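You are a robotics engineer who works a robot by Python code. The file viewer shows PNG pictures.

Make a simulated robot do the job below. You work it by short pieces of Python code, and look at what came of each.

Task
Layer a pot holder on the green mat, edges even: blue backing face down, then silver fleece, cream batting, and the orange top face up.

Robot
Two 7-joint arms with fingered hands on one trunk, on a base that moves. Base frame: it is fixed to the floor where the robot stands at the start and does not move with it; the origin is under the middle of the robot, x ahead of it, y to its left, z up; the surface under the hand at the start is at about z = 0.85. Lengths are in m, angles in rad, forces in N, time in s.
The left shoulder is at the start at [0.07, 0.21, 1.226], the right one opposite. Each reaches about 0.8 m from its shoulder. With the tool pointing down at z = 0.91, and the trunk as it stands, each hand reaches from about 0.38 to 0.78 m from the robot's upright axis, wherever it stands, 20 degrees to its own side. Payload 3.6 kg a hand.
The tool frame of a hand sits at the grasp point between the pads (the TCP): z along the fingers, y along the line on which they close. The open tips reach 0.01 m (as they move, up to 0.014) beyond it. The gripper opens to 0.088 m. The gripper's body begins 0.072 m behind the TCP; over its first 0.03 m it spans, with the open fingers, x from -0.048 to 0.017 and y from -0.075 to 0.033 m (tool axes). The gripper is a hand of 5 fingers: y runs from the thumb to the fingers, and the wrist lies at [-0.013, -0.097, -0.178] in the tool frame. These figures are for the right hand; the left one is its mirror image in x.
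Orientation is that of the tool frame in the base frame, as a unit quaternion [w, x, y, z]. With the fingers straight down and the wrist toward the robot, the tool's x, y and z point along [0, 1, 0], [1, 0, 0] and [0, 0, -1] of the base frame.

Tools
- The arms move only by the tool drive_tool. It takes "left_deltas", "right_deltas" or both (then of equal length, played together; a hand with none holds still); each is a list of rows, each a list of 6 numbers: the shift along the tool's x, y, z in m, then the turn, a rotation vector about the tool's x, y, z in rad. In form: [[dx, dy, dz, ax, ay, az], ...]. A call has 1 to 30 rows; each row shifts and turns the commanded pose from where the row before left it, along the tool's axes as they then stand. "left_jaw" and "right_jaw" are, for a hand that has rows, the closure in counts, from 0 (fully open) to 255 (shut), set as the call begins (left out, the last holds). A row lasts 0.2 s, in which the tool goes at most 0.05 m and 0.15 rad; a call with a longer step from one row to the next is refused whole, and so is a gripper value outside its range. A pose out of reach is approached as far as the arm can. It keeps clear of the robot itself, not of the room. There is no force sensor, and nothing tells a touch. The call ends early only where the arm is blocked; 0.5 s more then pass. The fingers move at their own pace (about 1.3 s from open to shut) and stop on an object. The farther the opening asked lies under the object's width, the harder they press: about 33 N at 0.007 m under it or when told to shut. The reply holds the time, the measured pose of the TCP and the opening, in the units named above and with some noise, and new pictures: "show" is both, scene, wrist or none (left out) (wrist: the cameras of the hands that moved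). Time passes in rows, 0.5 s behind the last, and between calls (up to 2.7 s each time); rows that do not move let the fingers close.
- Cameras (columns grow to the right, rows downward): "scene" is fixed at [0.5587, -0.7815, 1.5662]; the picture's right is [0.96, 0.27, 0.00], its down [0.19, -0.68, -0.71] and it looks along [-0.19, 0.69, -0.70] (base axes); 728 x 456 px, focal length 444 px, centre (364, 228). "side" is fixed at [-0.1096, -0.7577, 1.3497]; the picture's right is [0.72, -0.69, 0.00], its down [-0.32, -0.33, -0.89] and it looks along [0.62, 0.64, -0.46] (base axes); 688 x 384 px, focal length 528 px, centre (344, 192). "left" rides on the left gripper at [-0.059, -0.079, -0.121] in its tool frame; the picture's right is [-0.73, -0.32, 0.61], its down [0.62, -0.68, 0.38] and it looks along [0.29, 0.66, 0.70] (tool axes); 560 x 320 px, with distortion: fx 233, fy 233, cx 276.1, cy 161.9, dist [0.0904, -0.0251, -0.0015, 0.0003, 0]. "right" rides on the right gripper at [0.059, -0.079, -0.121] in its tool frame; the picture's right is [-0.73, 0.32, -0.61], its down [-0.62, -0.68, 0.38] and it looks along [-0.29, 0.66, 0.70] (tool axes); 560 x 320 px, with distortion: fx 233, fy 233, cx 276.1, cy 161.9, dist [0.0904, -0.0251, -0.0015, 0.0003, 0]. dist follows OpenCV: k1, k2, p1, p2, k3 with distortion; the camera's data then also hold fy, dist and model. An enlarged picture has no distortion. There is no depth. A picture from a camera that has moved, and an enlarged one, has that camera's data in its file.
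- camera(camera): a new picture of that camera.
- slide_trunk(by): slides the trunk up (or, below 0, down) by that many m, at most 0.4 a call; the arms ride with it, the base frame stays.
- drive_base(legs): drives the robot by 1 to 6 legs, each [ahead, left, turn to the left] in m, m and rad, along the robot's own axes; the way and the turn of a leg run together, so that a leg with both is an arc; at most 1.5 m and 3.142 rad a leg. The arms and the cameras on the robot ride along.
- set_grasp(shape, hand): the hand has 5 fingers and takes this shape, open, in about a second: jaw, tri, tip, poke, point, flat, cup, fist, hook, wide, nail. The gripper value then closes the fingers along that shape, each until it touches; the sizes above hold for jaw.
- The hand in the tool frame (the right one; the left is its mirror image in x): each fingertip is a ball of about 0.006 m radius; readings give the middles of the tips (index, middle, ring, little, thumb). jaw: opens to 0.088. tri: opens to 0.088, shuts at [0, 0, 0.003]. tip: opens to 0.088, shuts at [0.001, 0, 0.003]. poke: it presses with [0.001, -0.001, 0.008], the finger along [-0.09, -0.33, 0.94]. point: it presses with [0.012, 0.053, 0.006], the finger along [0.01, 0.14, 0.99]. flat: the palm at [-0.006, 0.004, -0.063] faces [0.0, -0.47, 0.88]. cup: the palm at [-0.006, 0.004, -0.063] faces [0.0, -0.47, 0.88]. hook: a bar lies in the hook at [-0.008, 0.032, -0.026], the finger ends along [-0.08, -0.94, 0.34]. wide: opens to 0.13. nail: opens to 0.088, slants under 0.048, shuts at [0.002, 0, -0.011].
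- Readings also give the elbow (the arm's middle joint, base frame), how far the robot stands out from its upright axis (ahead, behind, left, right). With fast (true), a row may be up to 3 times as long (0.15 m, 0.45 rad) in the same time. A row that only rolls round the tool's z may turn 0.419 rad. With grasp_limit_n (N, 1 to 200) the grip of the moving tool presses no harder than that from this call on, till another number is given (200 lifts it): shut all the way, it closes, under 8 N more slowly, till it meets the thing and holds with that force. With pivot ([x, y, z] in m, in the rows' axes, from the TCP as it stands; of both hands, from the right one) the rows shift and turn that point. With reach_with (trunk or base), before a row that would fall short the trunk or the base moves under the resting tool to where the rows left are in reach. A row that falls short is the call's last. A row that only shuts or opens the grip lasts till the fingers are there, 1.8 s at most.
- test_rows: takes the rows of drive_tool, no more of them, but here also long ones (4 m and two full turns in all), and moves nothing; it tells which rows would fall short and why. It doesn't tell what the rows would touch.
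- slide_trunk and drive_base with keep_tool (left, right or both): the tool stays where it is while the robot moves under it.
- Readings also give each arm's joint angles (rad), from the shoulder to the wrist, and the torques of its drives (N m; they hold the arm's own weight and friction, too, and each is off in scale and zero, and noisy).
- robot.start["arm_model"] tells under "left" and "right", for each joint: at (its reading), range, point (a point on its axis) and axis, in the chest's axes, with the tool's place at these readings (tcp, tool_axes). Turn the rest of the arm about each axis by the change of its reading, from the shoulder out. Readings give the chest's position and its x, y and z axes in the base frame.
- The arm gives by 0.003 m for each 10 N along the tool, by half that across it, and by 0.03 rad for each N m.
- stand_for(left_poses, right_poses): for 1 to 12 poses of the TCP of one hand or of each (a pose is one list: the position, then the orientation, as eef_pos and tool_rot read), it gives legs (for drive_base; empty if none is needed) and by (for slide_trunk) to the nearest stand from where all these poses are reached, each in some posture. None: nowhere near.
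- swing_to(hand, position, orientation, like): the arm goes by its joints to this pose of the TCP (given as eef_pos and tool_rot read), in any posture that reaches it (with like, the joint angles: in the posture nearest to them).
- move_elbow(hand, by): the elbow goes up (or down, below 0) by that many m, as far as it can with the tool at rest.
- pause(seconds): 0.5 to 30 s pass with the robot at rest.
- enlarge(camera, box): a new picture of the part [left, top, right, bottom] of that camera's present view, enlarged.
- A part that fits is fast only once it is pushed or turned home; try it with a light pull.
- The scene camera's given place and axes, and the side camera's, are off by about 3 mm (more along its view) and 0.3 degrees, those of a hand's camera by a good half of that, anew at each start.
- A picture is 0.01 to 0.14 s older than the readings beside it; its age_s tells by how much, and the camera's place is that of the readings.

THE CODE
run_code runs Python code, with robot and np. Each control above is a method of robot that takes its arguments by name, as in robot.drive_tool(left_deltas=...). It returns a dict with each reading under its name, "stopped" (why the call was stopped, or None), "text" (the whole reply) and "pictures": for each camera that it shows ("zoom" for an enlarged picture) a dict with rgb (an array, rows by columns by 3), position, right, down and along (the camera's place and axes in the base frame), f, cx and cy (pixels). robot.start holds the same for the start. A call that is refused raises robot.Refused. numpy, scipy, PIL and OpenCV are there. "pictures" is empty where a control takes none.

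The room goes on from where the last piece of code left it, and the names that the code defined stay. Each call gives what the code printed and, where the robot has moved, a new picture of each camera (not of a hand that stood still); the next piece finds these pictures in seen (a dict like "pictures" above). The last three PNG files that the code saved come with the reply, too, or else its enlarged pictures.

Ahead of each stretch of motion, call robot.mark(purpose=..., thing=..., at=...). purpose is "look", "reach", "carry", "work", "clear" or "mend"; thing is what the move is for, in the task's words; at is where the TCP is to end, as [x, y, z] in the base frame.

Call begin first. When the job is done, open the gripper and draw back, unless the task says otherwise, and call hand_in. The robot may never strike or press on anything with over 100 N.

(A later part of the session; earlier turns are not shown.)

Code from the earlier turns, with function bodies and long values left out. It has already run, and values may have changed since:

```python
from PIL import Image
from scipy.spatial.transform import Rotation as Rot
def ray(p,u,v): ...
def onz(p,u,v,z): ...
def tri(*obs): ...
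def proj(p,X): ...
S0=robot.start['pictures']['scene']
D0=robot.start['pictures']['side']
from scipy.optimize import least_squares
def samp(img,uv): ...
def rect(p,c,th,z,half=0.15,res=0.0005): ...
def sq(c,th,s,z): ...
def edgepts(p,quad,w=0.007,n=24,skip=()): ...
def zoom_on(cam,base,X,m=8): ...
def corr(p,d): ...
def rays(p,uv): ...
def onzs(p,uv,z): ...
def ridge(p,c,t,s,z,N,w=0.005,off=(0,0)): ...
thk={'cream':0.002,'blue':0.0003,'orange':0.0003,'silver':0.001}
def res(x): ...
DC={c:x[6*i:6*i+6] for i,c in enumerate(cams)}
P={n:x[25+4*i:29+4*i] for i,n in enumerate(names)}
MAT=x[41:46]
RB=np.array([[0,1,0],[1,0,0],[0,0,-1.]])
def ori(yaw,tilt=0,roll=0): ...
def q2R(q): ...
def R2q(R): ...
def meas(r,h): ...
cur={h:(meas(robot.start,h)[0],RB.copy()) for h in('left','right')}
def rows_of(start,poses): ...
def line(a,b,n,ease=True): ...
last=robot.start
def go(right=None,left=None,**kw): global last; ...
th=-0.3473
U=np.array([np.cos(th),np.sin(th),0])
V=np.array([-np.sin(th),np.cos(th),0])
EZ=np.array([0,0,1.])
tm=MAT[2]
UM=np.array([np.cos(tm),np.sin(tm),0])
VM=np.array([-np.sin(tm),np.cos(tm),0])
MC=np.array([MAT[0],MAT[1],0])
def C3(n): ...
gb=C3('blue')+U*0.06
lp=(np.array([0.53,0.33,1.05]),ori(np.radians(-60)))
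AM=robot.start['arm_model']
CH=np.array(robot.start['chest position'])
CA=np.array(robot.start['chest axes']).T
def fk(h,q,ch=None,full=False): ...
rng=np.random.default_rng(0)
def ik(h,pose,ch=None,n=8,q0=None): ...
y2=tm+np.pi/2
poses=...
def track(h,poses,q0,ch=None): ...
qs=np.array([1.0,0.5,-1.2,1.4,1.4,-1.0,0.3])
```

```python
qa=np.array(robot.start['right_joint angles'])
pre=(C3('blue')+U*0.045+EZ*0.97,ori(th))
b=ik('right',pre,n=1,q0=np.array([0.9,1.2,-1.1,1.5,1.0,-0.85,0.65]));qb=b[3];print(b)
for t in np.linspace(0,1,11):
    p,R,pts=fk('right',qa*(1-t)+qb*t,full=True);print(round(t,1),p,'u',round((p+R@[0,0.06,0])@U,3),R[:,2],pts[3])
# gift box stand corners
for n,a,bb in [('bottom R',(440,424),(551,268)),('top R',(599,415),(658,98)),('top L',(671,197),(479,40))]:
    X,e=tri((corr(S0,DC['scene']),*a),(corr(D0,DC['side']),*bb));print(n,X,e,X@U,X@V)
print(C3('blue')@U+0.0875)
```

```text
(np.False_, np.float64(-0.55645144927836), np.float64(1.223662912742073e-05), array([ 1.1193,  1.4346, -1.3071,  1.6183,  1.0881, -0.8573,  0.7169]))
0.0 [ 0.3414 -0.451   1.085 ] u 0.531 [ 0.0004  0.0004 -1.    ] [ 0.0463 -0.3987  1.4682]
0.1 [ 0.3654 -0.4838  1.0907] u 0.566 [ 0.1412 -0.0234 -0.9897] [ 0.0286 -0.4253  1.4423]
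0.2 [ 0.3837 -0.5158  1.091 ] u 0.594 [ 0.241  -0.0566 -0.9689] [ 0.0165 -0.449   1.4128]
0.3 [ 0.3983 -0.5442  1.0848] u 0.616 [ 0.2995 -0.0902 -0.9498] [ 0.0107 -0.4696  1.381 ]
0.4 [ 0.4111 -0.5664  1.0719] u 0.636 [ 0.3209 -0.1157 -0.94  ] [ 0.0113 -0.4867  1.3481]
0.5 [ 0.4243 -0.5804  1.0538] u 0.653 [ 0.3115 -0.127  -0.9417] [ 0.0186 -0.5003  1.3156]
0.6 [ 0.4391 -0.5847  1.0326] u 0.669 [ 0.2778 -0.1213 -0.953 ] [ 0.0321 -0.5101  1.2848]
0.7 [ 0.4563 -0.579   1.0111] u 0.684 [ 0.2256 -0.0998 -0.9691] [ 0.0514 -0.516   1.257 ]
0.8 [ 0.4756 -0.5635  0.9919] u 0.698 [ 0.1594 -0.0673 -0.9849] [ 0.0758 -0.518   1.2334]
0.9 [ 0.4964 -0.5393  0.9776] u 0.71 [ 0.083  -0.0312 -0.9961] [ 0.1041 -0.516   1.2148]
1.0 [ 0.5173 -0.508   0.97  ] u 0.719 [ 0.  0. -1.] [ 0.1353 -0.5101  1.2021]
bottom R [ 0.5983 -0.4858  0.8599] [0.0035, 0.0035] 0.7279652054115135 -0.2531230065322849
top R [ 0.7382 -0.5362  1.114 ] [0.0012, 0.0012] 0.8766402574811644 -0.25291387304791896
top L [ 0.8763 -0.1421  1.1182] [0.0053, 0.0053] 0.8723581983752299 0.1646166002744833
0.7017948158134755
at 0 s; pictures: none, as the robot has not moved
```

```python
gb=C3('blue')+U*0.056
pre=(gb+EZ*0.97,ori(th))
robot.mark(purpose='reach',thing='blue backing',at=[float(a) for a in gb+EZ*0.868])
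r=robot.swing_to(hand='right',position=[float(a) for a in pre[0]],orientation=[float(a) for a in R2q(pre[1])],like=[0.95,1.25,-1.15,1.58,1.05,-0.87,0.66])
print(r['text']);cur['right']=pre
lp=(np.array([0.50,0.33,1.04]),ori(np.radians(-65)))
poses=[(gb+EZ*0.868,ori(th)),(C3('blue')-U*0.05+EZ*1.05,ori(th)),(MC+VM*0.09+EZ*1.04,ori(y2)),(MC+EZ*0.97,ori(y2)),(MC-VM*0.06+EZ*0.868,ori(y2))]
print(robot.test_rows(right_deltas=rows_of(cur['right'],poses),left_deltas=rows_of(cur['left'],[lp]*len(poses)))['text'])
```

```text
clock: 2.9
left_eef_pos: [0.5222, -0.0449, 1.0846]
left_tool_rot: [-0.001, 0.707, 0.707, 0.001]
left_opening: 0.0878
left_shape: jaw
left_fingertips: [[-0.0053, 0.0496, 0.0016], [0.0088, 0.05, 0.0035], [0.0235, 0.0498, 0.0002], [0.0361, 0.0472, -0.0161], [0.0002, -0.0506, 0.0004]]
left_joint angles: [1.815, 0.239, -1.717, 1.745, 1.138, -1.414, 1.569]
left_joint torques: [18.94, 1.79, 5.33, -1.45, -0.5, -0.02, -0.01]
left_elbow: [0.3678, 0.2555, 1.2947]
right_eef_pos: [0.5278, -0.5115, 0.9697]
right_tool_rot: [0.001, 0.819, 0.574, -0.002]
right_opening: 0.0876
right_shape: jaw
right_fingertips: [[0.0054, 0.0495, 0.0019], [-0.0094, 0.0495, 0.0032], [-0.0235, 0.0501, 0.0004], [-0.0364, 0.048, -0.0163], [-0.0002, -0.0508, 0.0015]]
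right_joint angles: [0.946, 1.401, -1.087, 1.59, 1.07, -0.897, 0.679]
right_joint torques: [8.52, 8.09, 5.52, 0.74, -0.32, 0.32, -0.13]
right_elbow: [0.142, -0.5064, 1.1908]
trunk travel left (down, up): [-0.762, 0.178]
robot x, y, heading: [0.0001, -0.0018, -0.002]
stands out: [0.588, 0.267, 0.308, 0.575]
chest position: [0.0035, -0.0021, 1.2269]
chest axes: [[1.0, 0.0001, -0.0027], [-0.0001, 1.0, 0.0017], [0.0027, -0.0017, 1.0]]
every row is in reach
left fingertips at the last pose, as now bent (base frame): [[0.515, 0.285, 1.04], [0.529, 0.29, 1.039], [0.541, 0.295, 1.042], [0.552, 0.303, 1.058], [0.478, 0.376, 1.041]]
right fingertips at the last pose, as now bent (base frame): [[0.53, 0.054, 0.866], [0.543, 0.051, 0.865], [0.557, 0.047, 0.868], [0.569, 0.041, 0.884], [0.505, -0.042, 0.867]]
at 3 s; pictures: scene, right, side
```

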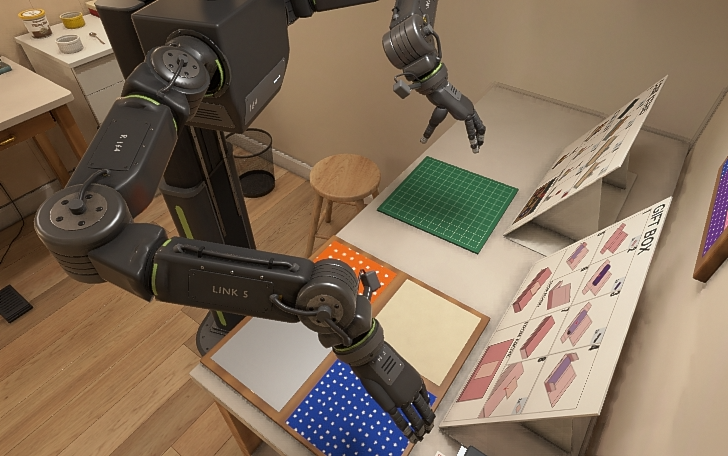

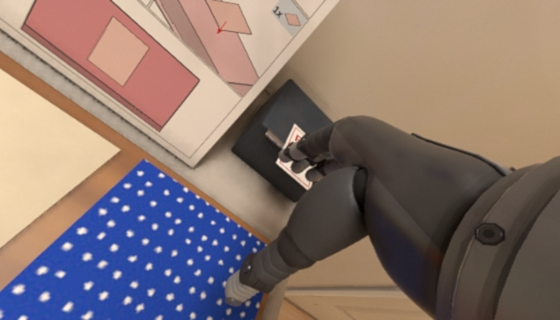

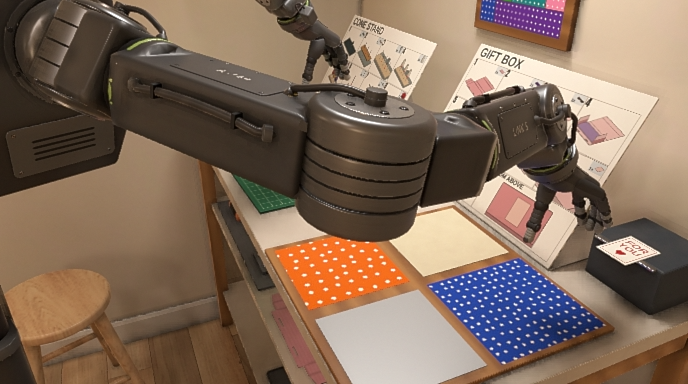

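```python
r=go(right=line(cur['right'],(gb+EZ*0.879,ori(th)),11),left=line(cur['left'],lp,12),right_jaw=145)
print(r['right_fingertips'],r['right_joint torques'])
zr=robot.enlarge(camera='side',box=[490,250,610,330])['pictures']['zoom']
```

```text
right pos [ 0.5282 -0.5112  0.8811] err mm [0.6 0.5 2.1] rot err [-0.004  0.002 -0.001] open 0.0371
left pos [0.4999 0.3327 1.0439] err mm [-0.1  2.7  3.9] rot err [0.003 0.003 0.003] open 0.0878
[[0.0047, 0.0246, 0.0033], [-0.0088, 0.0252, 0.0032], [-0.023, 0.026, 0.0004], [-0.0363, 0.0266, -0.0102], [-0.0001, -0.0257, 0.0025]] [9.29, 8.98, 4.99, 0.61, -0.24, 0.37, -0.18]
at 7 s; pictures: scene, right, left, side, 031_zoom.png
```

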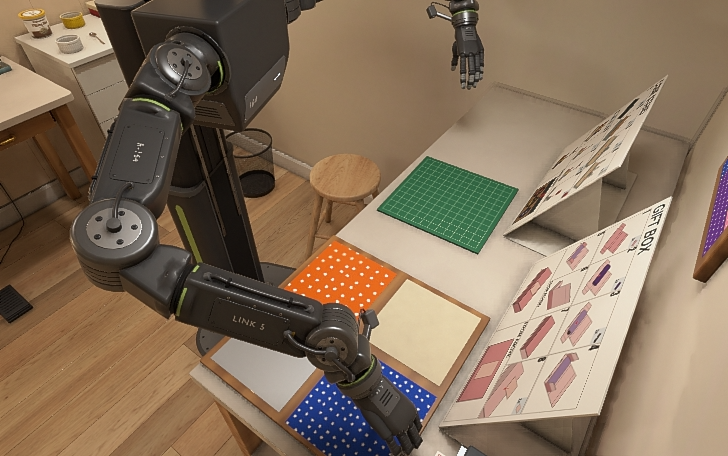

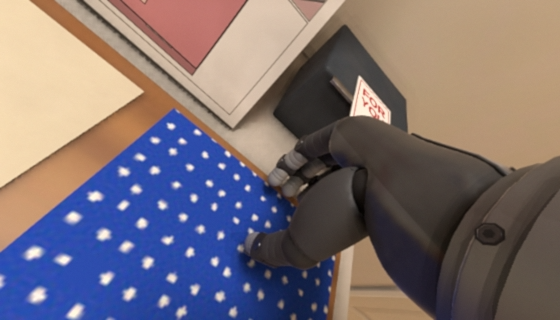

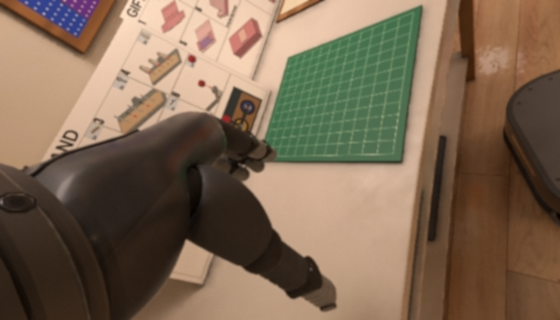

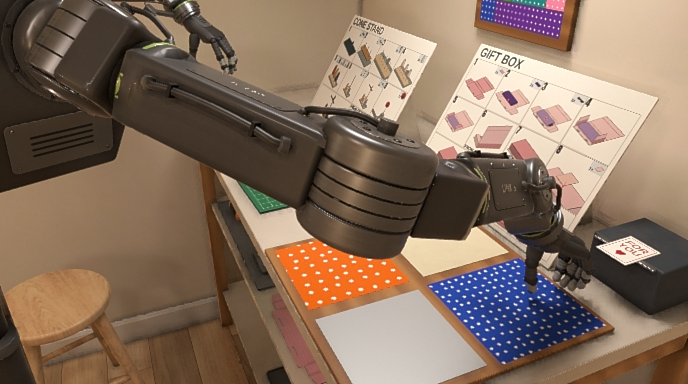

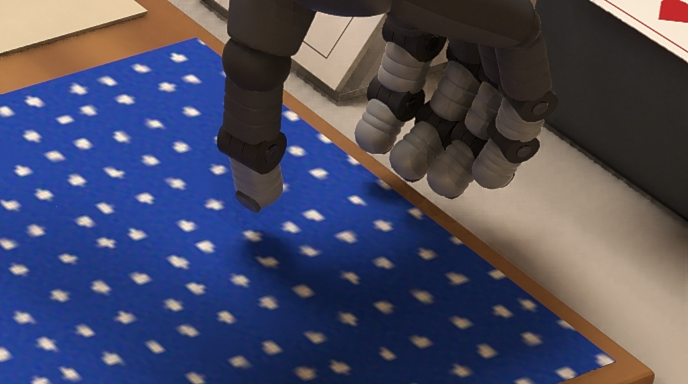

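```python
rc=robot.camera(camera='right');print(rc.keys());print(rc['text'][:600])
R1=rc['pictures']['right']
Rt0=meas(robot.start,'right')[1]
def corrR(p,Rt):
    M=Rt@Rt0.T;return corr(p,np.concatenate([M@DC['right'][:3],M@DC['right'][3:]]))
for nm,p in(('raw',R1),('corr',corrR(R1,cur['right'][1]))):
  for n in('blue','cream'):
    e=edgepts(p,sq(P[n][:2],P[n][2],P[n][3],0.8588+thk[n]),w=0.005)
    print(nm,n,[(i,int((e[:,0]==i).sum()),float(round(1000*np.median(e[e[:,0]==i,3]),1))) for i in range(4) if (e[:,0]==i).any()])
print(R1['position'])
```

```text
dict_keys(['stopped', 'text', 'taken', 'pictures'])
taken
raw blue [(0, 14, -2.6), (1, 23, -0.4), (2, 5, -0.4)]
raw cream [(0, 3, 1.9), (1, 8, -0.4), (2, 11, 2.9)]
corr blue [(0, 11, 0.7), (1, 23, -0.6), (2, 2, -4.0)]
corr cream [(0, 3, -2.3), (1, 9, -0.4), (2, 11, -0.7)]
[ 0.4751 -0.4298  0.9999]
at 7 s; pictures: none, as the robot has not moved
```

```python
r=go(right=line(cur['right'],(gb+EZ*0.866,ori(th)),4)+[(gb+EZ*0.866,ori(th))])
print(r['right_fingertips'],r['right_joint torques'],r['chest position'],r['left_eef_pos'])
zr=robot.enlarge(camera='side',box=[490,250,610,330])['pictures']['zoom']
```

```text
right pos [ 0.5268 -0.5108  0.8679] err mm [-0.8  0.9  1.9] rot err [-0.004  0.002 -0.001] open 0.0376
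[[0.0047, 0.0246, 0.0033], [-0.0088, 0.0252, 0.0032], [-0.023, 0.026, 0.0004], [-0.0363, 0.0266, -0.0102], [-0.0001, -0.0257, 0.0025]] [7.88, 7.77, 3.3, 0.13, -0.09, -0.06, -0.27] [0.0017, 0.0, 1.2304] [0.4987, 0.3321, 1.0415]
at 8 s; pictures: scene, right, side, 035_zoom.png
```

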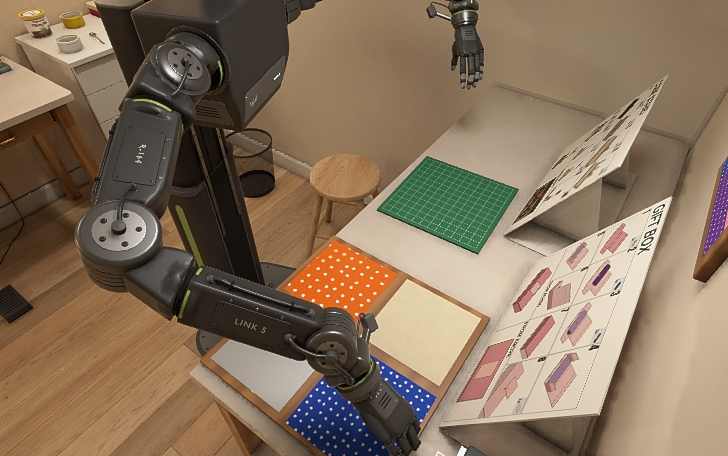

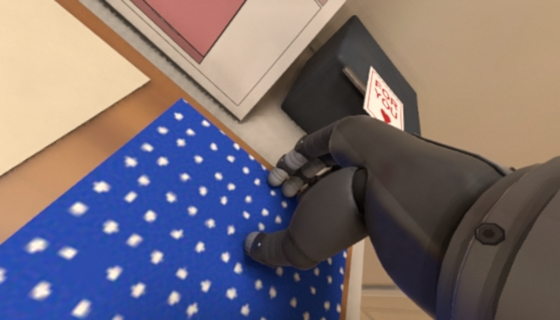

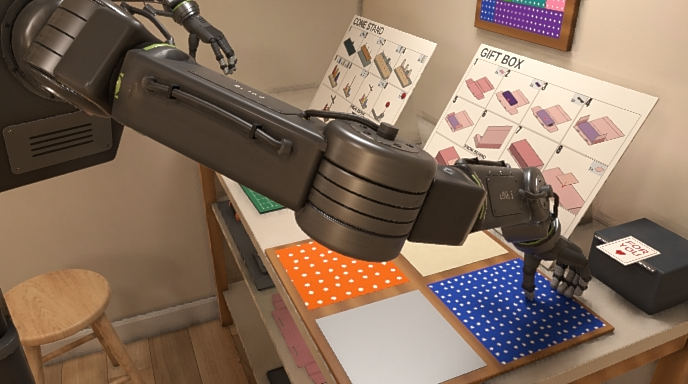

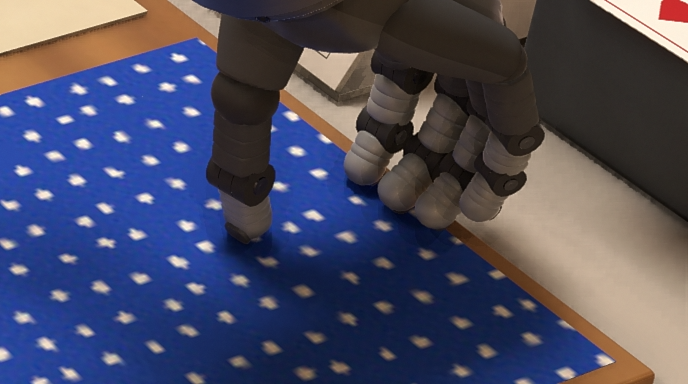

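```python
robot.mark(purpose='reach',thing='blue backing',at=[float(a) for a in gb+EZ*0.865])
g=(gb+EZ*0.865,ori(th,-0.012))
r=go(right=[g]);print(r['right_joint torques'])
r=go(right=[g]*4,right_jaw=255)
print(r['right_fingertips'],r['right_joint torques'])
zr=robot.enlarge(camera='side',box=[490,250,610,330])['pictures']['zoom']
zr=robot.enlarge(camera='right',box=[180,130,360,270])['pictures']['zoom']
```

```text
right pos [ 0.527  -0.5108  0.8679] err mm [-0.6  0.9  2.9] rot err [0.006 0.005 0.002] open 0.0383
[6.11, 7.94, 2.94, -0.08, -0.02, 0.01, -0.2]
right pos [ 0.5277 -0.5097  0.8679] err mm [0.1 2.  2.9] rot err [-0.001 -0.002 -0.003] open 0.0061
[[0.0048, 0.005, 0.0035], [-0.0091, 0.0081, 0.0028], [-0.0223, 0.004, 0.0015], [-0.0364, 0.0059, -0.0102], [0.0002, -0.0141, 0.0028]] [6.4, 7.89, 2.88, 0.13, -0.29, 0.18, -0.2]
at 10 s; pictures: scene, right, side, 039_zoom.png, 040_zoom.png
```

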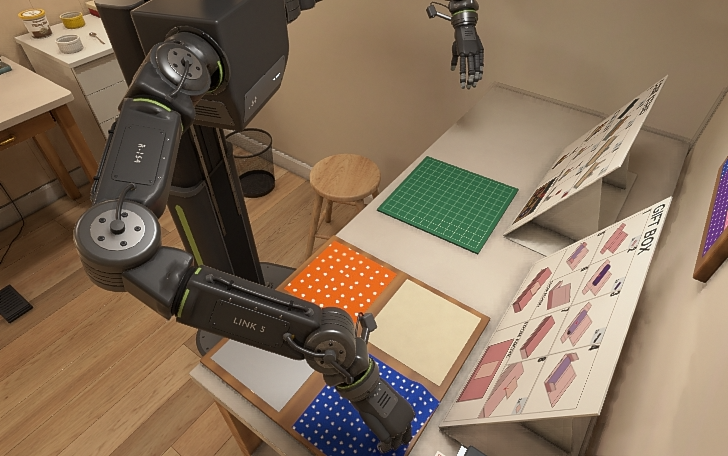

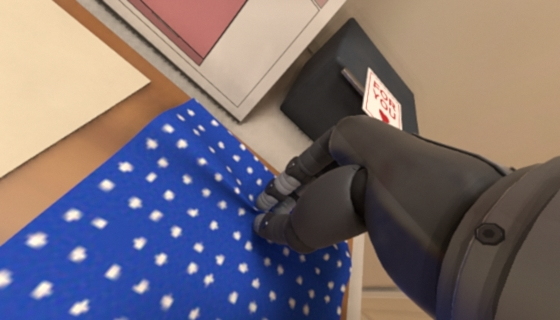

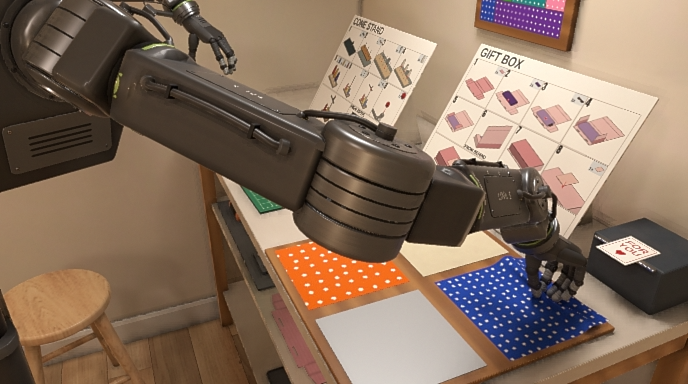

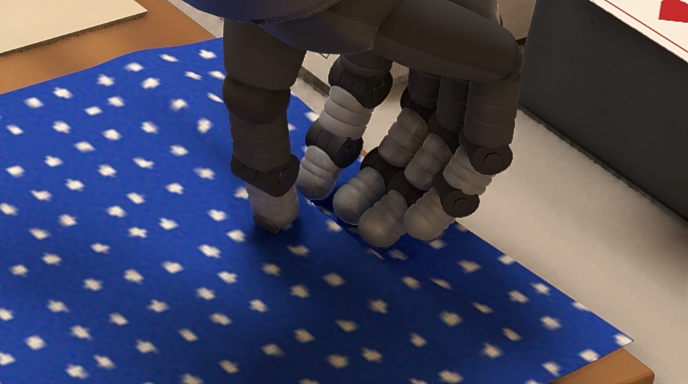

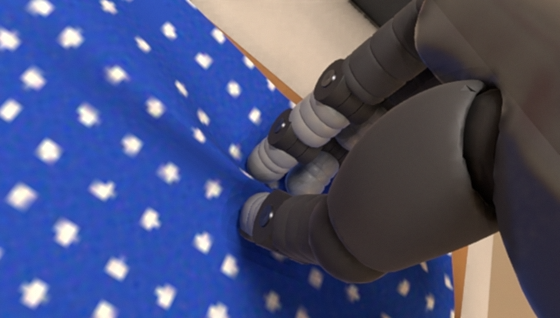

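```python
robot.enlarge(camera='right',box=[225,165,325,245])
robot.enlarge(camera='side',box=[420,245,630,365])
robot.enlarge(camera='scene',box=[280,330,470,456])
```

```text
at 11 s; pictures: 042_zoom.png, 043_zoom.png, 044_zoom.png
```

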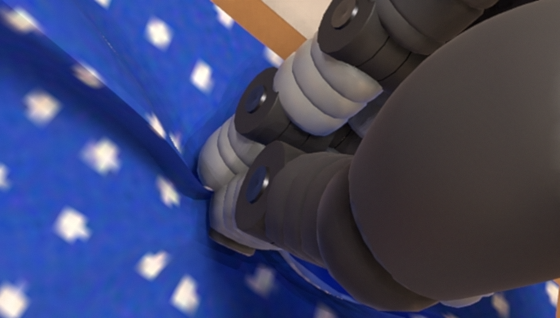

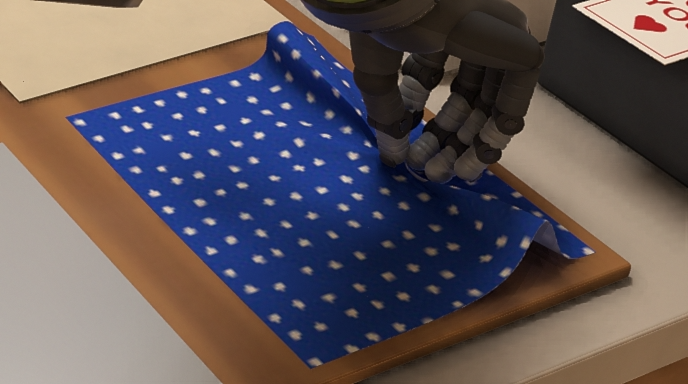

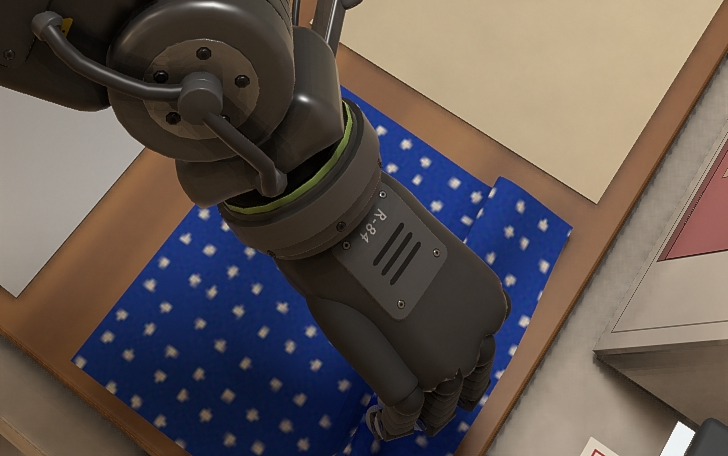

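```python
robot.mark(purpose='carry',thing='blue backing',at=[float(a) for a in MC-VM*0.055+EZ*0.872])
path=[(gb+U*a+EZ*z,ori(th)) for a,z in [(0,0.871),(-0.001,0.881),(-0.003,0.895),(-0.008,0.912),(-0.016,0.930),(-0.026,0.945)]]
r=go(right=path)
print(r['right_fingertips'])
robot.enlarge(camera='side',box=[420,200,640,365])
```

```text
right pos [ 0.5035 -0.5001  0.9447] err mm [ 0.3  2.8 -0.3] rot err [-0.002 -0.001 -0.001] open 0.0004
[[0.0051, 0.0004, 0.0029], [-0.0096, 0.0009, 0.0043], [-0.0229, -0.0016, -0.0002], [-0.036, 0.0004, -0.0102], [0.0, -0.0052, 0.0022]]
at 14 s; pictures: scene, right, side, 046_zoom.png
```

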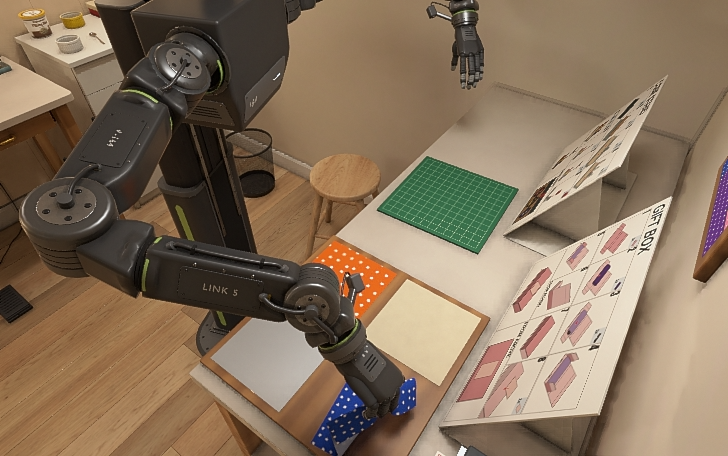

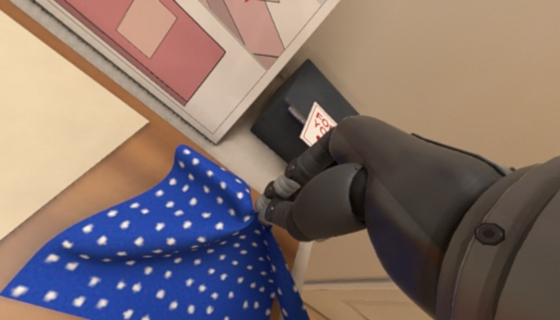

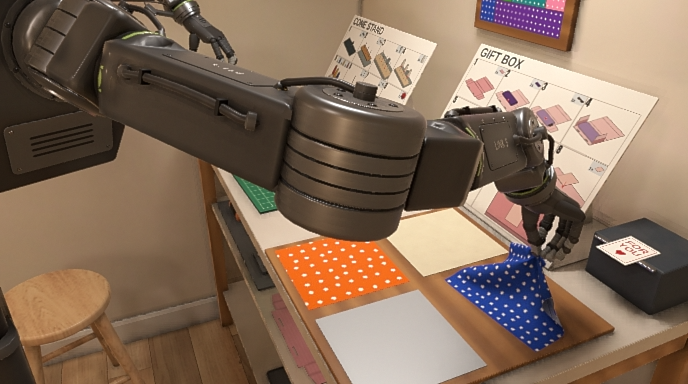

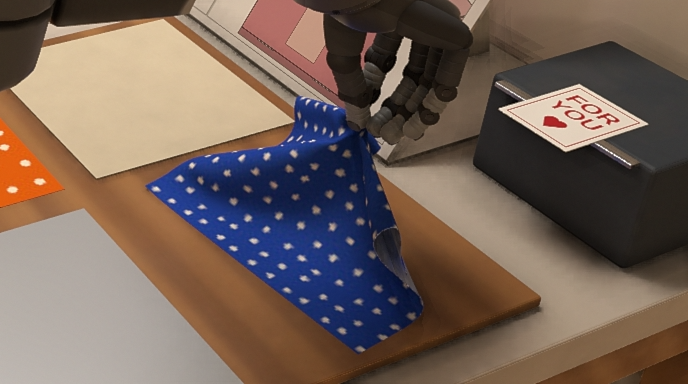

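```python
from scipy.interpolate import PchipInterpolator, CubicSpline
def spline(start,way,n):
    # way: list of (pos,yaw); start: (pos,yaw)
    pts=np.array([list(p)+[y] for p,y in [start]+way]);d=np.r_[0,np.cumsum(np.linalg.norm(np.diff(pts[:,:3],axis=0),axis=1))]
    f=PchipInterpolator(d/d[-1],pts);out=[]
    for i in range(1,n+1):
        t=i/n;t=0.4*t+0.6*t*t*(3-2*t);v=f(t);out.append((v[:3],ori(v[3])))
    return out
path=spline((cur['right'][0],th),[(C3('blue')+EZ*1.02,th),(C3('blue')-U*0.02+V*0.07+EZ*1.07,th+0.15),(np.array([0.52,-0.12,1.075]),th+1.05),(MC+VM*0.11+EZ*1.055,y2)],28)
rw=np.array(rows_of(cur['right'],path));print(np.linalg.norm(rw[:,:3],axis=1).max(),np.linalg.norm(rw[:,3:],axis=1).max())
t=robot.test_rows(right_deltas=rw.tolist());print(t['text'][:300])
if 'every row is in reach' in t['text']:
    r=go(right=path);print(r['right_joint angles'],r['right_elbow'])
    robot.enlarge(camera='scene',box=[340,40,580,270]);robot.enlarge(camera='side',box=[190,40,440,230])
```

```text
0.03682161748426576 0.11842016720158959
every row is in reach
right fingertips at the last pose, as now bent (base frame): [[0.566, 0.17, 1.052], [0.581, 0.166, 1.051], [0.592, 0.16, 1.055], [0.605, 0.158, 1.065], [0.57, 0.165, 1.053]]
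right pos [0.5695 0.1693 1.054 ] err mm [-1.2  0.9 -1. ] rot err [-0.002  0.    -0.001] open 0.0004
[1.466, -0.068, -1.349, 0.974, 1.522, -1.073, -0.283] [0.3742, -0.1598, 1.2035]
at 22 s; pictures: scene, right, side, 050_zoom.png, 051_zoom.png
```

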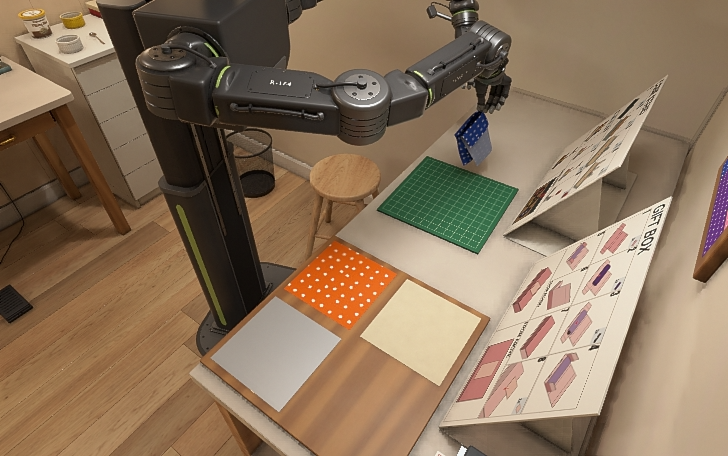

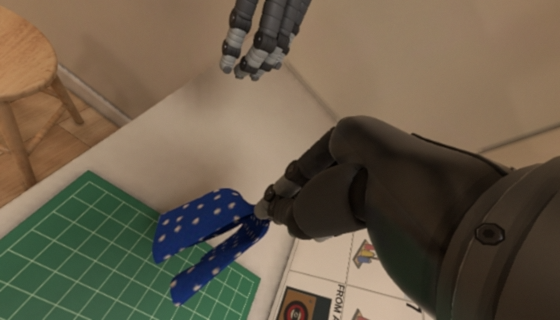

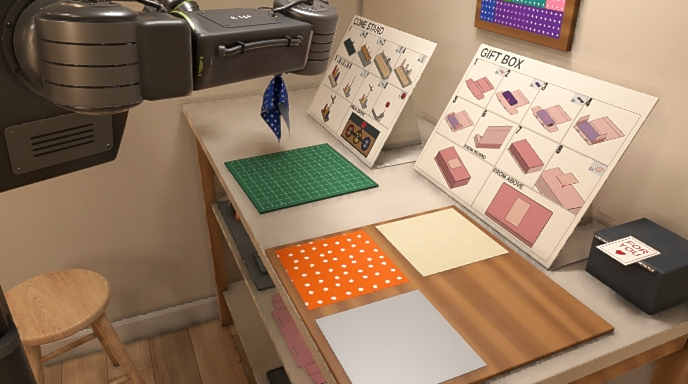

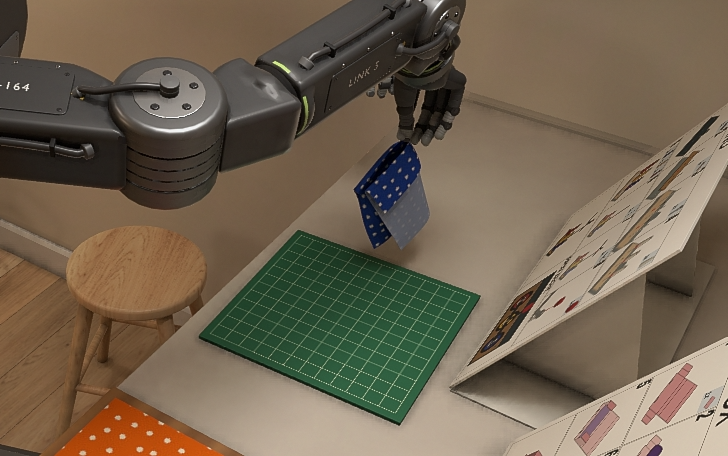

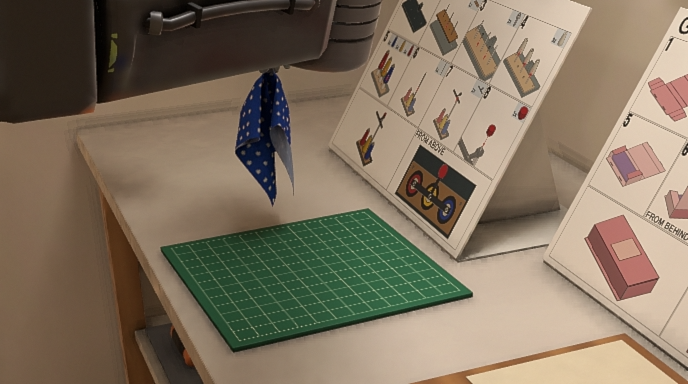

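```python
zl=robot.enlarge(camera='left',box=[230,30,440,200])['pictures']['zoom']
zs=robot.enlarge(camera='scene',box=[420,95,540,175])['pictures']['zoom']
zd=robot.enlarge(camera='side',box=[220,70,340,150])['pictures']['zoom']
```

```text
at 24 s; pictures: 053_zoom.png, 054_zoom.png, 055_zoom.png
```

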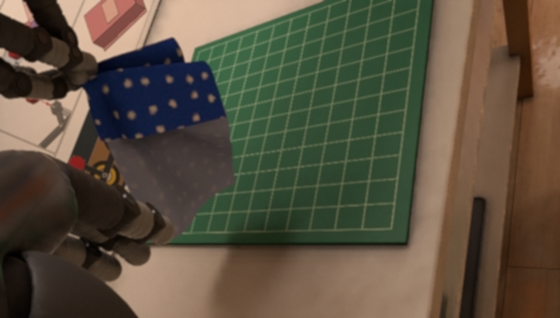

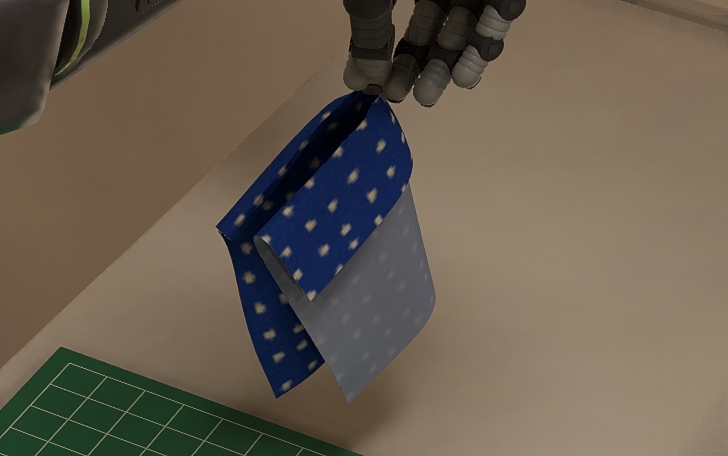

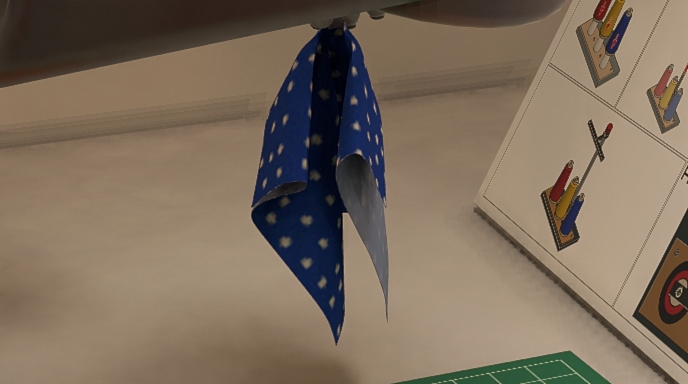

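```python
import time,shutil,os,importlib.util
print(os.cpu_count(), shutil.which('gcc'), shutil.which('cc'))
cs=lambda p:corr(p,DC['scene']);cd=lambda p:corr(p,DC['side'])
def uvz(X):
    X=np.atleast_2d(X)-MC;return np.stack([X@UM,X@VM,X[:,2]],1)
print('tcp',uvz(cur['right'][0]))
for n,a,b in [('near bottom',(277,398),(336,345)),('near fold',(218,230),(252,208)),('far bottom',(349,403),(387,321)),('far fold',(256,237),(340,163)),('spine bottom',(435,305),(345,212)),('far hem',(312,301),(384,215))]:
    X,e=tri((cs(zs),*a),(cd(zd),*b));print(n,uvz(X),e)
```

```text
2 None None
tcp [[-0.     0.11   1.055]]
near bottom [[-0.0086  0.0939  0.8971]] [0.0001, 0.0001]
near fold [[-0.0462  0.0884  0.9726]] [0.0001, 0.0001]
far bottom [[0.0208 0.1026 0.901 ]] [0.0001, 0.0001]
far fold [[-0.0162  0.0503  1.0005]] [0.0002, 0.0002]
spine bottom [[0.0291 0.1654 0.9286]] [0.0079, 0.0079]
far hem [[0.0076 0.0645 0.9693]] [0.0012, 0.0012]
at 24 s; pictures: none, as the robot has not moved
```

```python
import scipy.sparse as sp
class Cloth:
    def __init__(s,L=0.175,n=15,lb=0.014,ks=1.2e6,mu=0.5,damp=3.0):
        s.n=n;s.L=L;s.mu=mu;s.damp=damp;h=L/(n-1);s.h=h
        a=np.linspace(-L/2,L/2,n);uu,vv=np.meshgrid(a,a,indexing='ij');s.rest=np.stack([uu.ravel(),vv.ravel(),0*uu.ravel()],1)
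        T=[]
        for i in range(n-1):
            for j in range(n-1):
                p,q,r_,t=i*n+j,(i+1)*n+j,(i+1)*n+j+1,i*n+j+1
                T+=[(p,q,r_),(p,r_,t)] if (i+j)%2 else [(p,q,t),(q,r_,t)]
        s.T=np.array(T);ed={}
        for t in T:
            for k in range(3): ed.setdefault(tuple(sorted((t[k],t[(k+1)%3]))),[]).append(t[(k+2)%3])
        e=np.array(list(ed));N=n*n
        s.D=sp.csr_matrix((np.r_[np.ones(len(e)),-np.ones(len(e))],(np.r_[np.arange(len(e)),np.arange(len(e))],np.r_[e[:,0],e[:,1]])),shape=(len(e),N));s.DT=s.D.T.tocsr()
        s.l0=np.linalg.norm(s.D@s.rest,axis=1);s.k=ks*np.where(s.l0>1.2*h,0.3,1)
        Q=np.zeros((N,N));X=s.rest
        cot=lambda a,b:a@b/np.linalg.norm(np.cross(a,b))
        for (a0,a1),o in ed.items():
            if len(o)<2:continue
            e0=X[a1]-X[a0];e1=X[o[0]]-X[a0];e2=X[o[1]]-X[a0];e3=X[o[0]]-X[a1];e4=X[o[1]]-X[a1]
            c1,c2,c3,c4=cot(e0,e1),cot(e0,e2),cot(-e0,e3),cot(-e0,e4)
            K=np.array([c3+c4,c1+c2,-c1-c3,-c2-c4]);idx=[a0,a1,o[0],o[1]];Q[np.ix_(idx,idx)]+=np.outer(K,K)/(h*h)
        s.Q=sp.csr_matrix(Q*9.81*lb**3/(h*h))
        m=np.zeros(N);np.add.at(m,s.T.ravel(),1/6);s.m=np.maximum(m,0.6)[:,None]
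        s.x=s.rest.copy();s.v=np.zeros_like(s.x);s.pin=[]
    def run(s,T,target=None,dt=3e-4):
        n=int(T/dt);x,v=s.x,s.v;p0=x[s.pin].copy()
        for i in range(n):
            d=s.D@x;l=np.sqrt((d*d).sum(1));f=-(s.DT@(d*(s.k*(1-s.l0/l))[:,None]))-s.Q@(x+0.003*v)
            v+=dt*(f/s.m-s.damp*v);v[:,2]-=9.81*dt
            jn=np.maximum(0,-(x[:,2]/dt+v[:,2]));v[:,2]+=jn
            vt=np.sqrt(v[:,0]**2+v[:,1]**2)+1e-12;v[:,:2]*=np.maximum(0,1-s.mu*jn/vt)[:,None]
            if len(s.pin):
                tg=p0 if target is None else p0+(target-p0)*(i+1)/n;v[s.pin]=(tg-x[s.pin])/dt
            x+=dt*v
    def copy(s):
        import copy;c=copy.copy(s);c.x=s.x.copy();c.v=s.v.copy();return c
from PIL import ImageDraw
def draw(c,az=-1.0,el=0.6,cen=None,sc=900,S=260):
    cen=c.x.mean(0) if cen is None else np.array(cen)
    d=np.array([np.cos(az)*np.cos(el),np.sin(az)*np.cos(el),np.sin(el)]);r_=np.cross([0,0,1],d);r_/=np.linalg.norm(r_);up=np.cross(d,r_)
    X=c.x-cen;q=np.stack([S/2+sc*X@r_,S/2-sc*X@up],1);im=Image.new('RGB',(S,S),(230,230,230));dr=ImageDraw.Draw(im)
    nr=np.cross(X[c.T[:,1]]-X[c.T[:,0]],X[c.T[:,2]]-X[c.T[:,0]]);nr/=np.linalg.norm(nr,axis=1)[:,None]
    for i in np.argsort(X[c.T].mean(1)@d):
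        f=nr[i]@d;col=np.array([40,70,220] if f>0 else [200,170,150])*(0.5+0.5*abs(f));dr.polygon([tuple(a) for a in q[c.T[i]]],fill=tuple(int(a) for a in col))
    return np.array(im)
t0=time.time();ims=[];hang={}
for lb in (0.008,0.012,0.017):
    c=Cloth(lb=lb);n=c.n;c.pin=[10*n+7,12*n+7];c.x[11*n:12*n,2]+=0.001
    b=np.array([0.05,0,0]);off=np.array([[-0.003,0,0],[0.003,0,0]])
    c.run(0.5,b+off+[0,0,0.002]);r1=draw(c,az=-2.2,el=0.5)
    c.run(0.8,b+off+[-0.026,0,0.08]);r2=draw(c,az=-2.2,el=0.5)
    c.run(0.8,b+off+[-0.05,0,0.19]);c.run(1.0);hang[lb]=c
    ims.append(np.hstack([r1,r2,draw(c,az=-2.2,el=0.5),draw(c,az=3.14,el=0.2),draw(c,az=-1.57,el=0.0)]))
Image.fromarray(np.vstack(ims)).save('sim.png');print(time.time()-t0)
```

```text
8.53201699256897
at 24 s; pictures: sim.png
```

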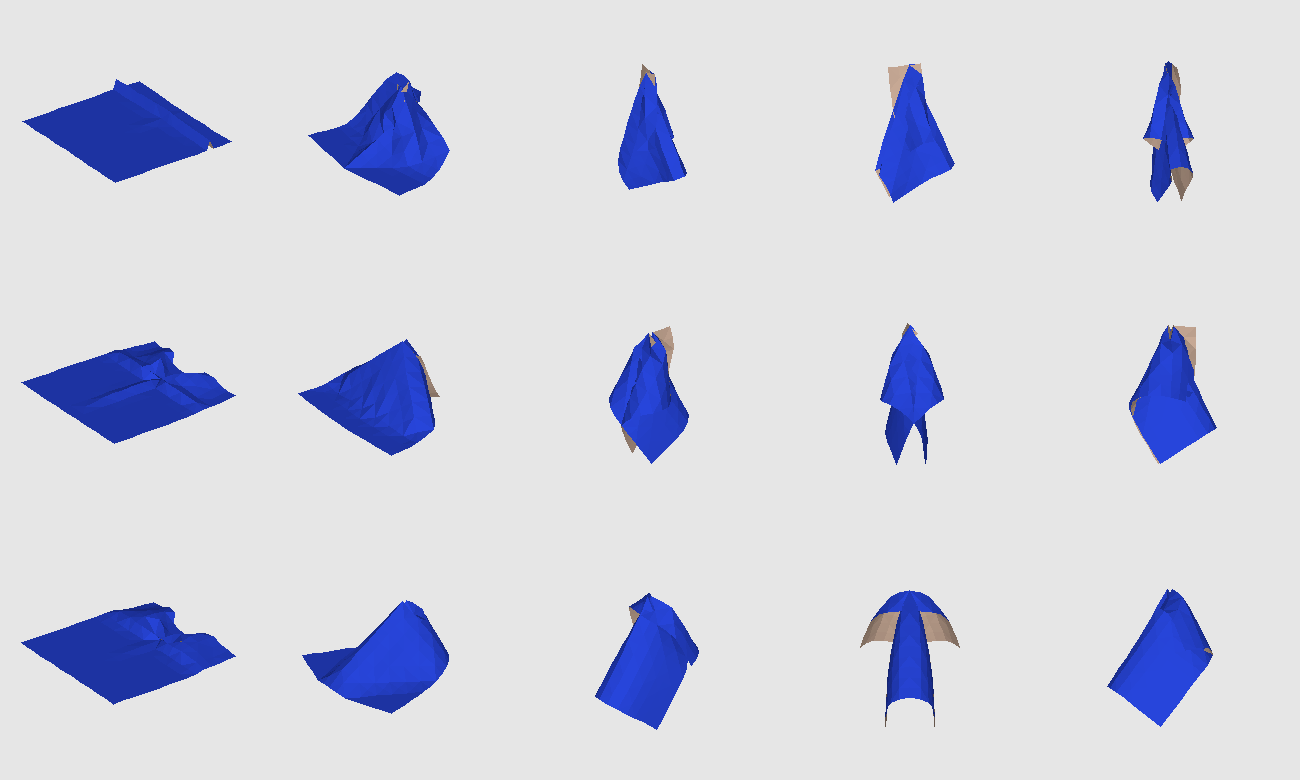

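```python
def book(lb,mu=0.5,rot=0.0,seed=0):
    c=Cloth(lb=lb,mu=mu,damp=10);n=c.n;a0=c.rest[11*n,0]-0.003
    bs=np.linspace(-0.1,0.1,401);ph=np.clip(bs/0.01,-1.4,1.4)
    cx=np.cumsum(np.cos(ph))*0.0005;cy=-np.cumsum(np.sin(ph))*0.0005;cx-=cx[200];cy-=cy[200]
    for sg in (1,-1):
        b=sg*c.rest[:,1];a=c.rest[:,0];p=np.interp(b,bs,ph);o=np.clip((a-a0+0.01)/0.02,0,1)*0.009
        X=np.stack([np.interp(b,bs,cx)+o*np.sin(p),np.interp(b,bs,cy)+o*np.cos(p),-np.abs(a-a0)],1)
        t=c.T[2*(3*(n-1)+7)];nr=np.cross(X[t[1]]-X[t[0]],X[t[2]]-X[t[0]])
        if nr[1]<0:break
    c.pin=[11*n+7];X-=X[c.pin[0]]
    X=X@Rot.from_rotvec([0.5,0,0]).as_matrix().T@Rot.from_rotvec([0,0,rot]).as_matrix().T
    c.x=X+[0,0.11,0.192]+np.random.default_rng(seed).normal(0,0.0003,X.shape);c.run(1.2);c.damp=3;return c
ims=[]
for lb in (0.010,0.012,0.014,0.017):
    c=book(lb);n=c.n
    print(lb,c.x[[0,n-1,11*n,11*n+n-1,7]].round(3).tolist())
    ims.append(np.hstack([draw(c,az=-1.57+0.6+0.3,el=0.6),draw(c,az=-1.57,el=0.3),draw(c,az=0,el=0.0)]))
Image.fromarray(np.vstack(ims)).save('sim.png')
```

```text
0.01 [[0.02, 0.116, 0.027], [0.02, 0.116, 0.027], [-0.034, 0.088, 0.116], [-0.034, 0.088, 0.116], [-0.05, 0.143, 0.068]]
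0.012 [[0.001, 0.113, 0.027], [0.006, 0.115, 0.027], [0.005, 0.079, 0.112], [-0.005, 0.073, 0.115], [-0.003, 0.168, 0.065]]
0.014 [[0.002, 0.097, 0.028], [-0.0, 0.096, 0.028], [0.034, 0.123, 0.114], [-0.033, 0.122, 0.114], [-0.001, 0.173, 0.067]]
0.017 [[0.012, 0.124, 0.027], [-0.012, 0.13, 0.028], [-0.003, 0.063, 0.118], [-0.006, 0.054, 0.124], [0.009, 0.184, 0.072]]
at 24 s; pictures: sim.png
```

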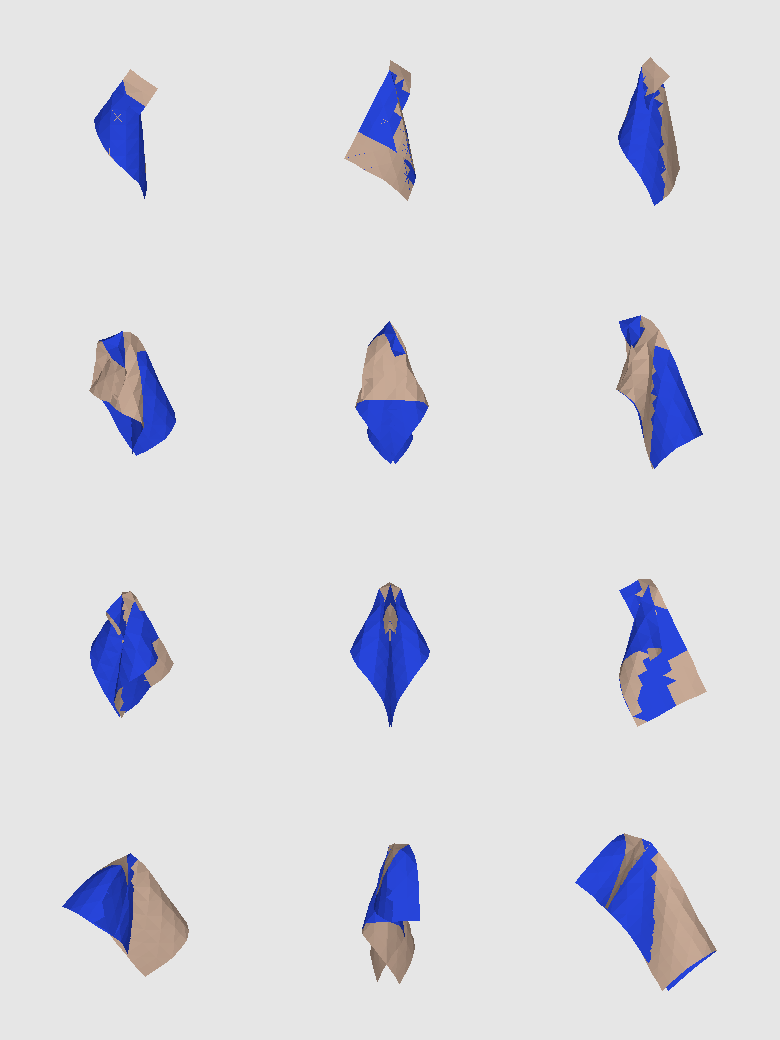

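```python
from scipy.spatial import cKDTree
def run2(s,T,target=None,dt=3e-4,rad=0.007):
    if not hasattr(s,'W'):
        n=s.n;N=n*n;W=np.zeros(((n-1)**2,N))
        for i in range(n-1):
            for j in range(n-1):W[i*(n-1)+j,[i*n+j,i*n+j+1,(i+1)*n+j,(i+1)*n+j+1]]=0.25
        s.W=sp.csr_matrix(np.vstack([np.eye(N),W]));s.wr=s.W@s.rest
    n=int(T/dt);x,v=s.x,s.v;p0=x[s.pin].copy();A=None
    for i in range(n):
        if i%25==0:
            pr=cKDTree(s.W@x).query_pairs(rad+0.003,output_type='ndarray')
            pr=pr[np.linalg.norm(s.wr[pr[:,0]]-s.wr[pr[:,1]],axis=1)>0.03]
            A=(s.W[pr[:,0]]-s.W[pr[:,1]]) if len(pr) else None
            if A is not None:AT=A.T.tocsr()
        d=s.D@x;l=np.sqrt((d*d).sum(1));f=-(s.DT@(d*(s.k*(1-s.l0/l))[:,None]))-s.Q@(x+0.003*v)
        if A is not None:
            d=A@x;l=np.sqrt((d*d).sum(1))+1e-9;f+=AT@(d*(1e5*np.maximum(0,rad-l)/l)[:,None])
        v+=dt*(f/s.m-s.damp*v);v[:,2]-=9.81*dt
        jn=np.maximum(0,-(x[:,2]/dt+v[:,2]));v[:,2]+=jn
        vt=np.sqrt(v[:,0]**2+v[:,1]**2)+1e-12;v[:,:2]*=np.maximum(0,1-s.mu*jn/vt)[:,None]
        if len(s.pin):
            tg=p0 if target is None else p0+(target-p0)*(i+1)/n;v[s.pin]=(tg-x[s.pin])/dt
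        x+=dt*v
Cloth.run=run2
def book(lb,mu=0.5,rot=0.0,seed=0):
    c=Cloth(lb=lb,mu=mu,damp=20);n=c.n;a0=c.rest[11*n,0]
    bs=np.linspace(-0.1,0.1,401);ph=np.clip(bs/0.012,-1.4,1.4)
    cx=np.cumsum(np.cos(ph))*0.0005;cy=-np.cumsum(np.sin(ph))*0.0005;cx-=cx[200];cy-=cy[200]
    for sg in (1,-1):
        b=sg*c.rest[:,1];a=c.rest[:,0];p=np.interp(b,bs,ph);o=np.clip((a-a0+0.0125)/0.025,0,1)*0.009
        X=np.stack([np.interp(b,bs,cx)+o*np.sin(p),np.interp(b,bs,cy)+o*np.cos(p),-np.abs(a-a0)],1)
        t=c.T[2*(3*(n-1)+7)];nr=np.cross(X[t[1]]-X[t[0]],X[t[2]]-X[t[0]])
        if nr[1]<0:break
    c.pin=[11*n+7,10*n+7,12*n+7];X-=X[c.pin[0]]
    X=X@Rot.from_rotvec([0.5,0,0]).as_matrix().T@Rot.from_rotvec([0,0,rot]).as_matrix().T
    c.x=X+[0,0.11,0.192]+np.random.default_rng(seed).normal(0,0.0002,X.shape);c.run(1.0);c.damp=3;return c
ims=[];t0=time.time();BK={}
for lb in (0.014,0.017,0.020):
    c=book(lb);n=c.n;BK[lb]=c
    print(lb,c.x[[0,n-1,11*n,11*n+n-1,7]].round(3).tolist())
    ims.append(np.hstack([draw(c,az=-1.57+0.6+0.3,el=0.6),draw(c,az=-1.57,el=0.3),draw(c,az=0,el=0.0)]))
Image.fromarray(np.vstack(ims)).save('sim.png');print(time.time()-t0)
```

```text
0.014 [[0.017, 0.106, 0.031], [-0.02, 0.101, 0.03], [0.045, 0.086, 0.133], [-0.032, 0.055, 0.139], [-0.007, 0.17, 0.067]]
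0.017 [[0.019, 0.105, 0.031], [-0.022, 0.104, 0.03], [0.043, 0.069, 0.136], [-0.033, 0.054, 0.139], [-0.004, 0.17, 0.067]]
0.02 [[0.028, 0.112, 0.031], [-0.03, 0.106, 0.031], [0.053, 0.067, 0.142], [-0.038, 0.049, 0.147], [-0.006, 0.173, 0.068]]
4.930693626403809
at 24 s; pictures: sim.png
```

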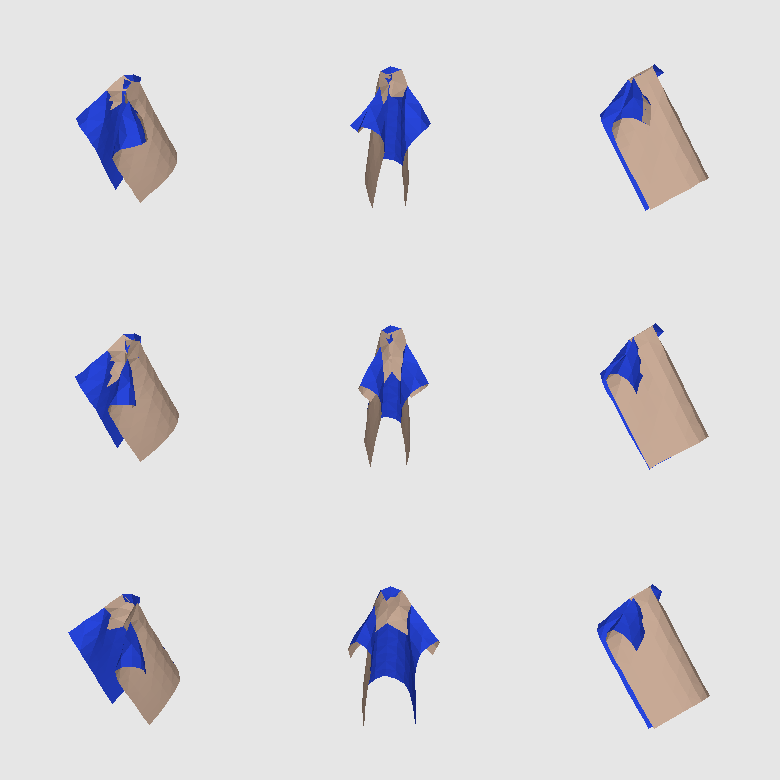

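```python
def lay(c,way,mu,speed=0.12,release=True,tilt=0.0):
    c=c.copy();c.mu=mu;off=c.x[c.pin]-c.x[c.pin[0]];p=c.x[c.pin[0]].copy();ims=[]
    for k,w in enumerate(way):
        w=np.array(w);o=off@Rot.from_rotvec([tilt*(k+1)/len(way),0,0]).as_matrix().T
        c.run(np.linalg.norm(w-p)/speed,w+o);p=w;ims.append(draw(c,az=-0.9,el=0.8,S=200,sc=650))
    if release:
        c.pin=[];c.run(0.8);ims.append(draw(c,az=0,el=1.55,S=200,sc=650))
    return c,np.hstack(ims)
out=[];t0=time.time()
w1=[(0,0.11,0.16),(0,0.08,0.13),(0,0.04,0.09),(0,0.0,0.05),(0,-0.055,0.015)]
w2=[(0,0.11,0.16),(0,0.04,0.13),(0,-0.04,0.09),(0,-0.11,0.05),(0,-0.18,0.015)]
for lb in (0.014,):
  for w in (w1,w2):
    for mu in (0.3,0.9):
        out.append(lay(BK[lb],w,mu)[1])
Image.fromarray(np.vstack(out)).save('sim.png');print(time.time()-t0)
```

```text
16.487042903900146
at 24 s; pictures: sim.png
```

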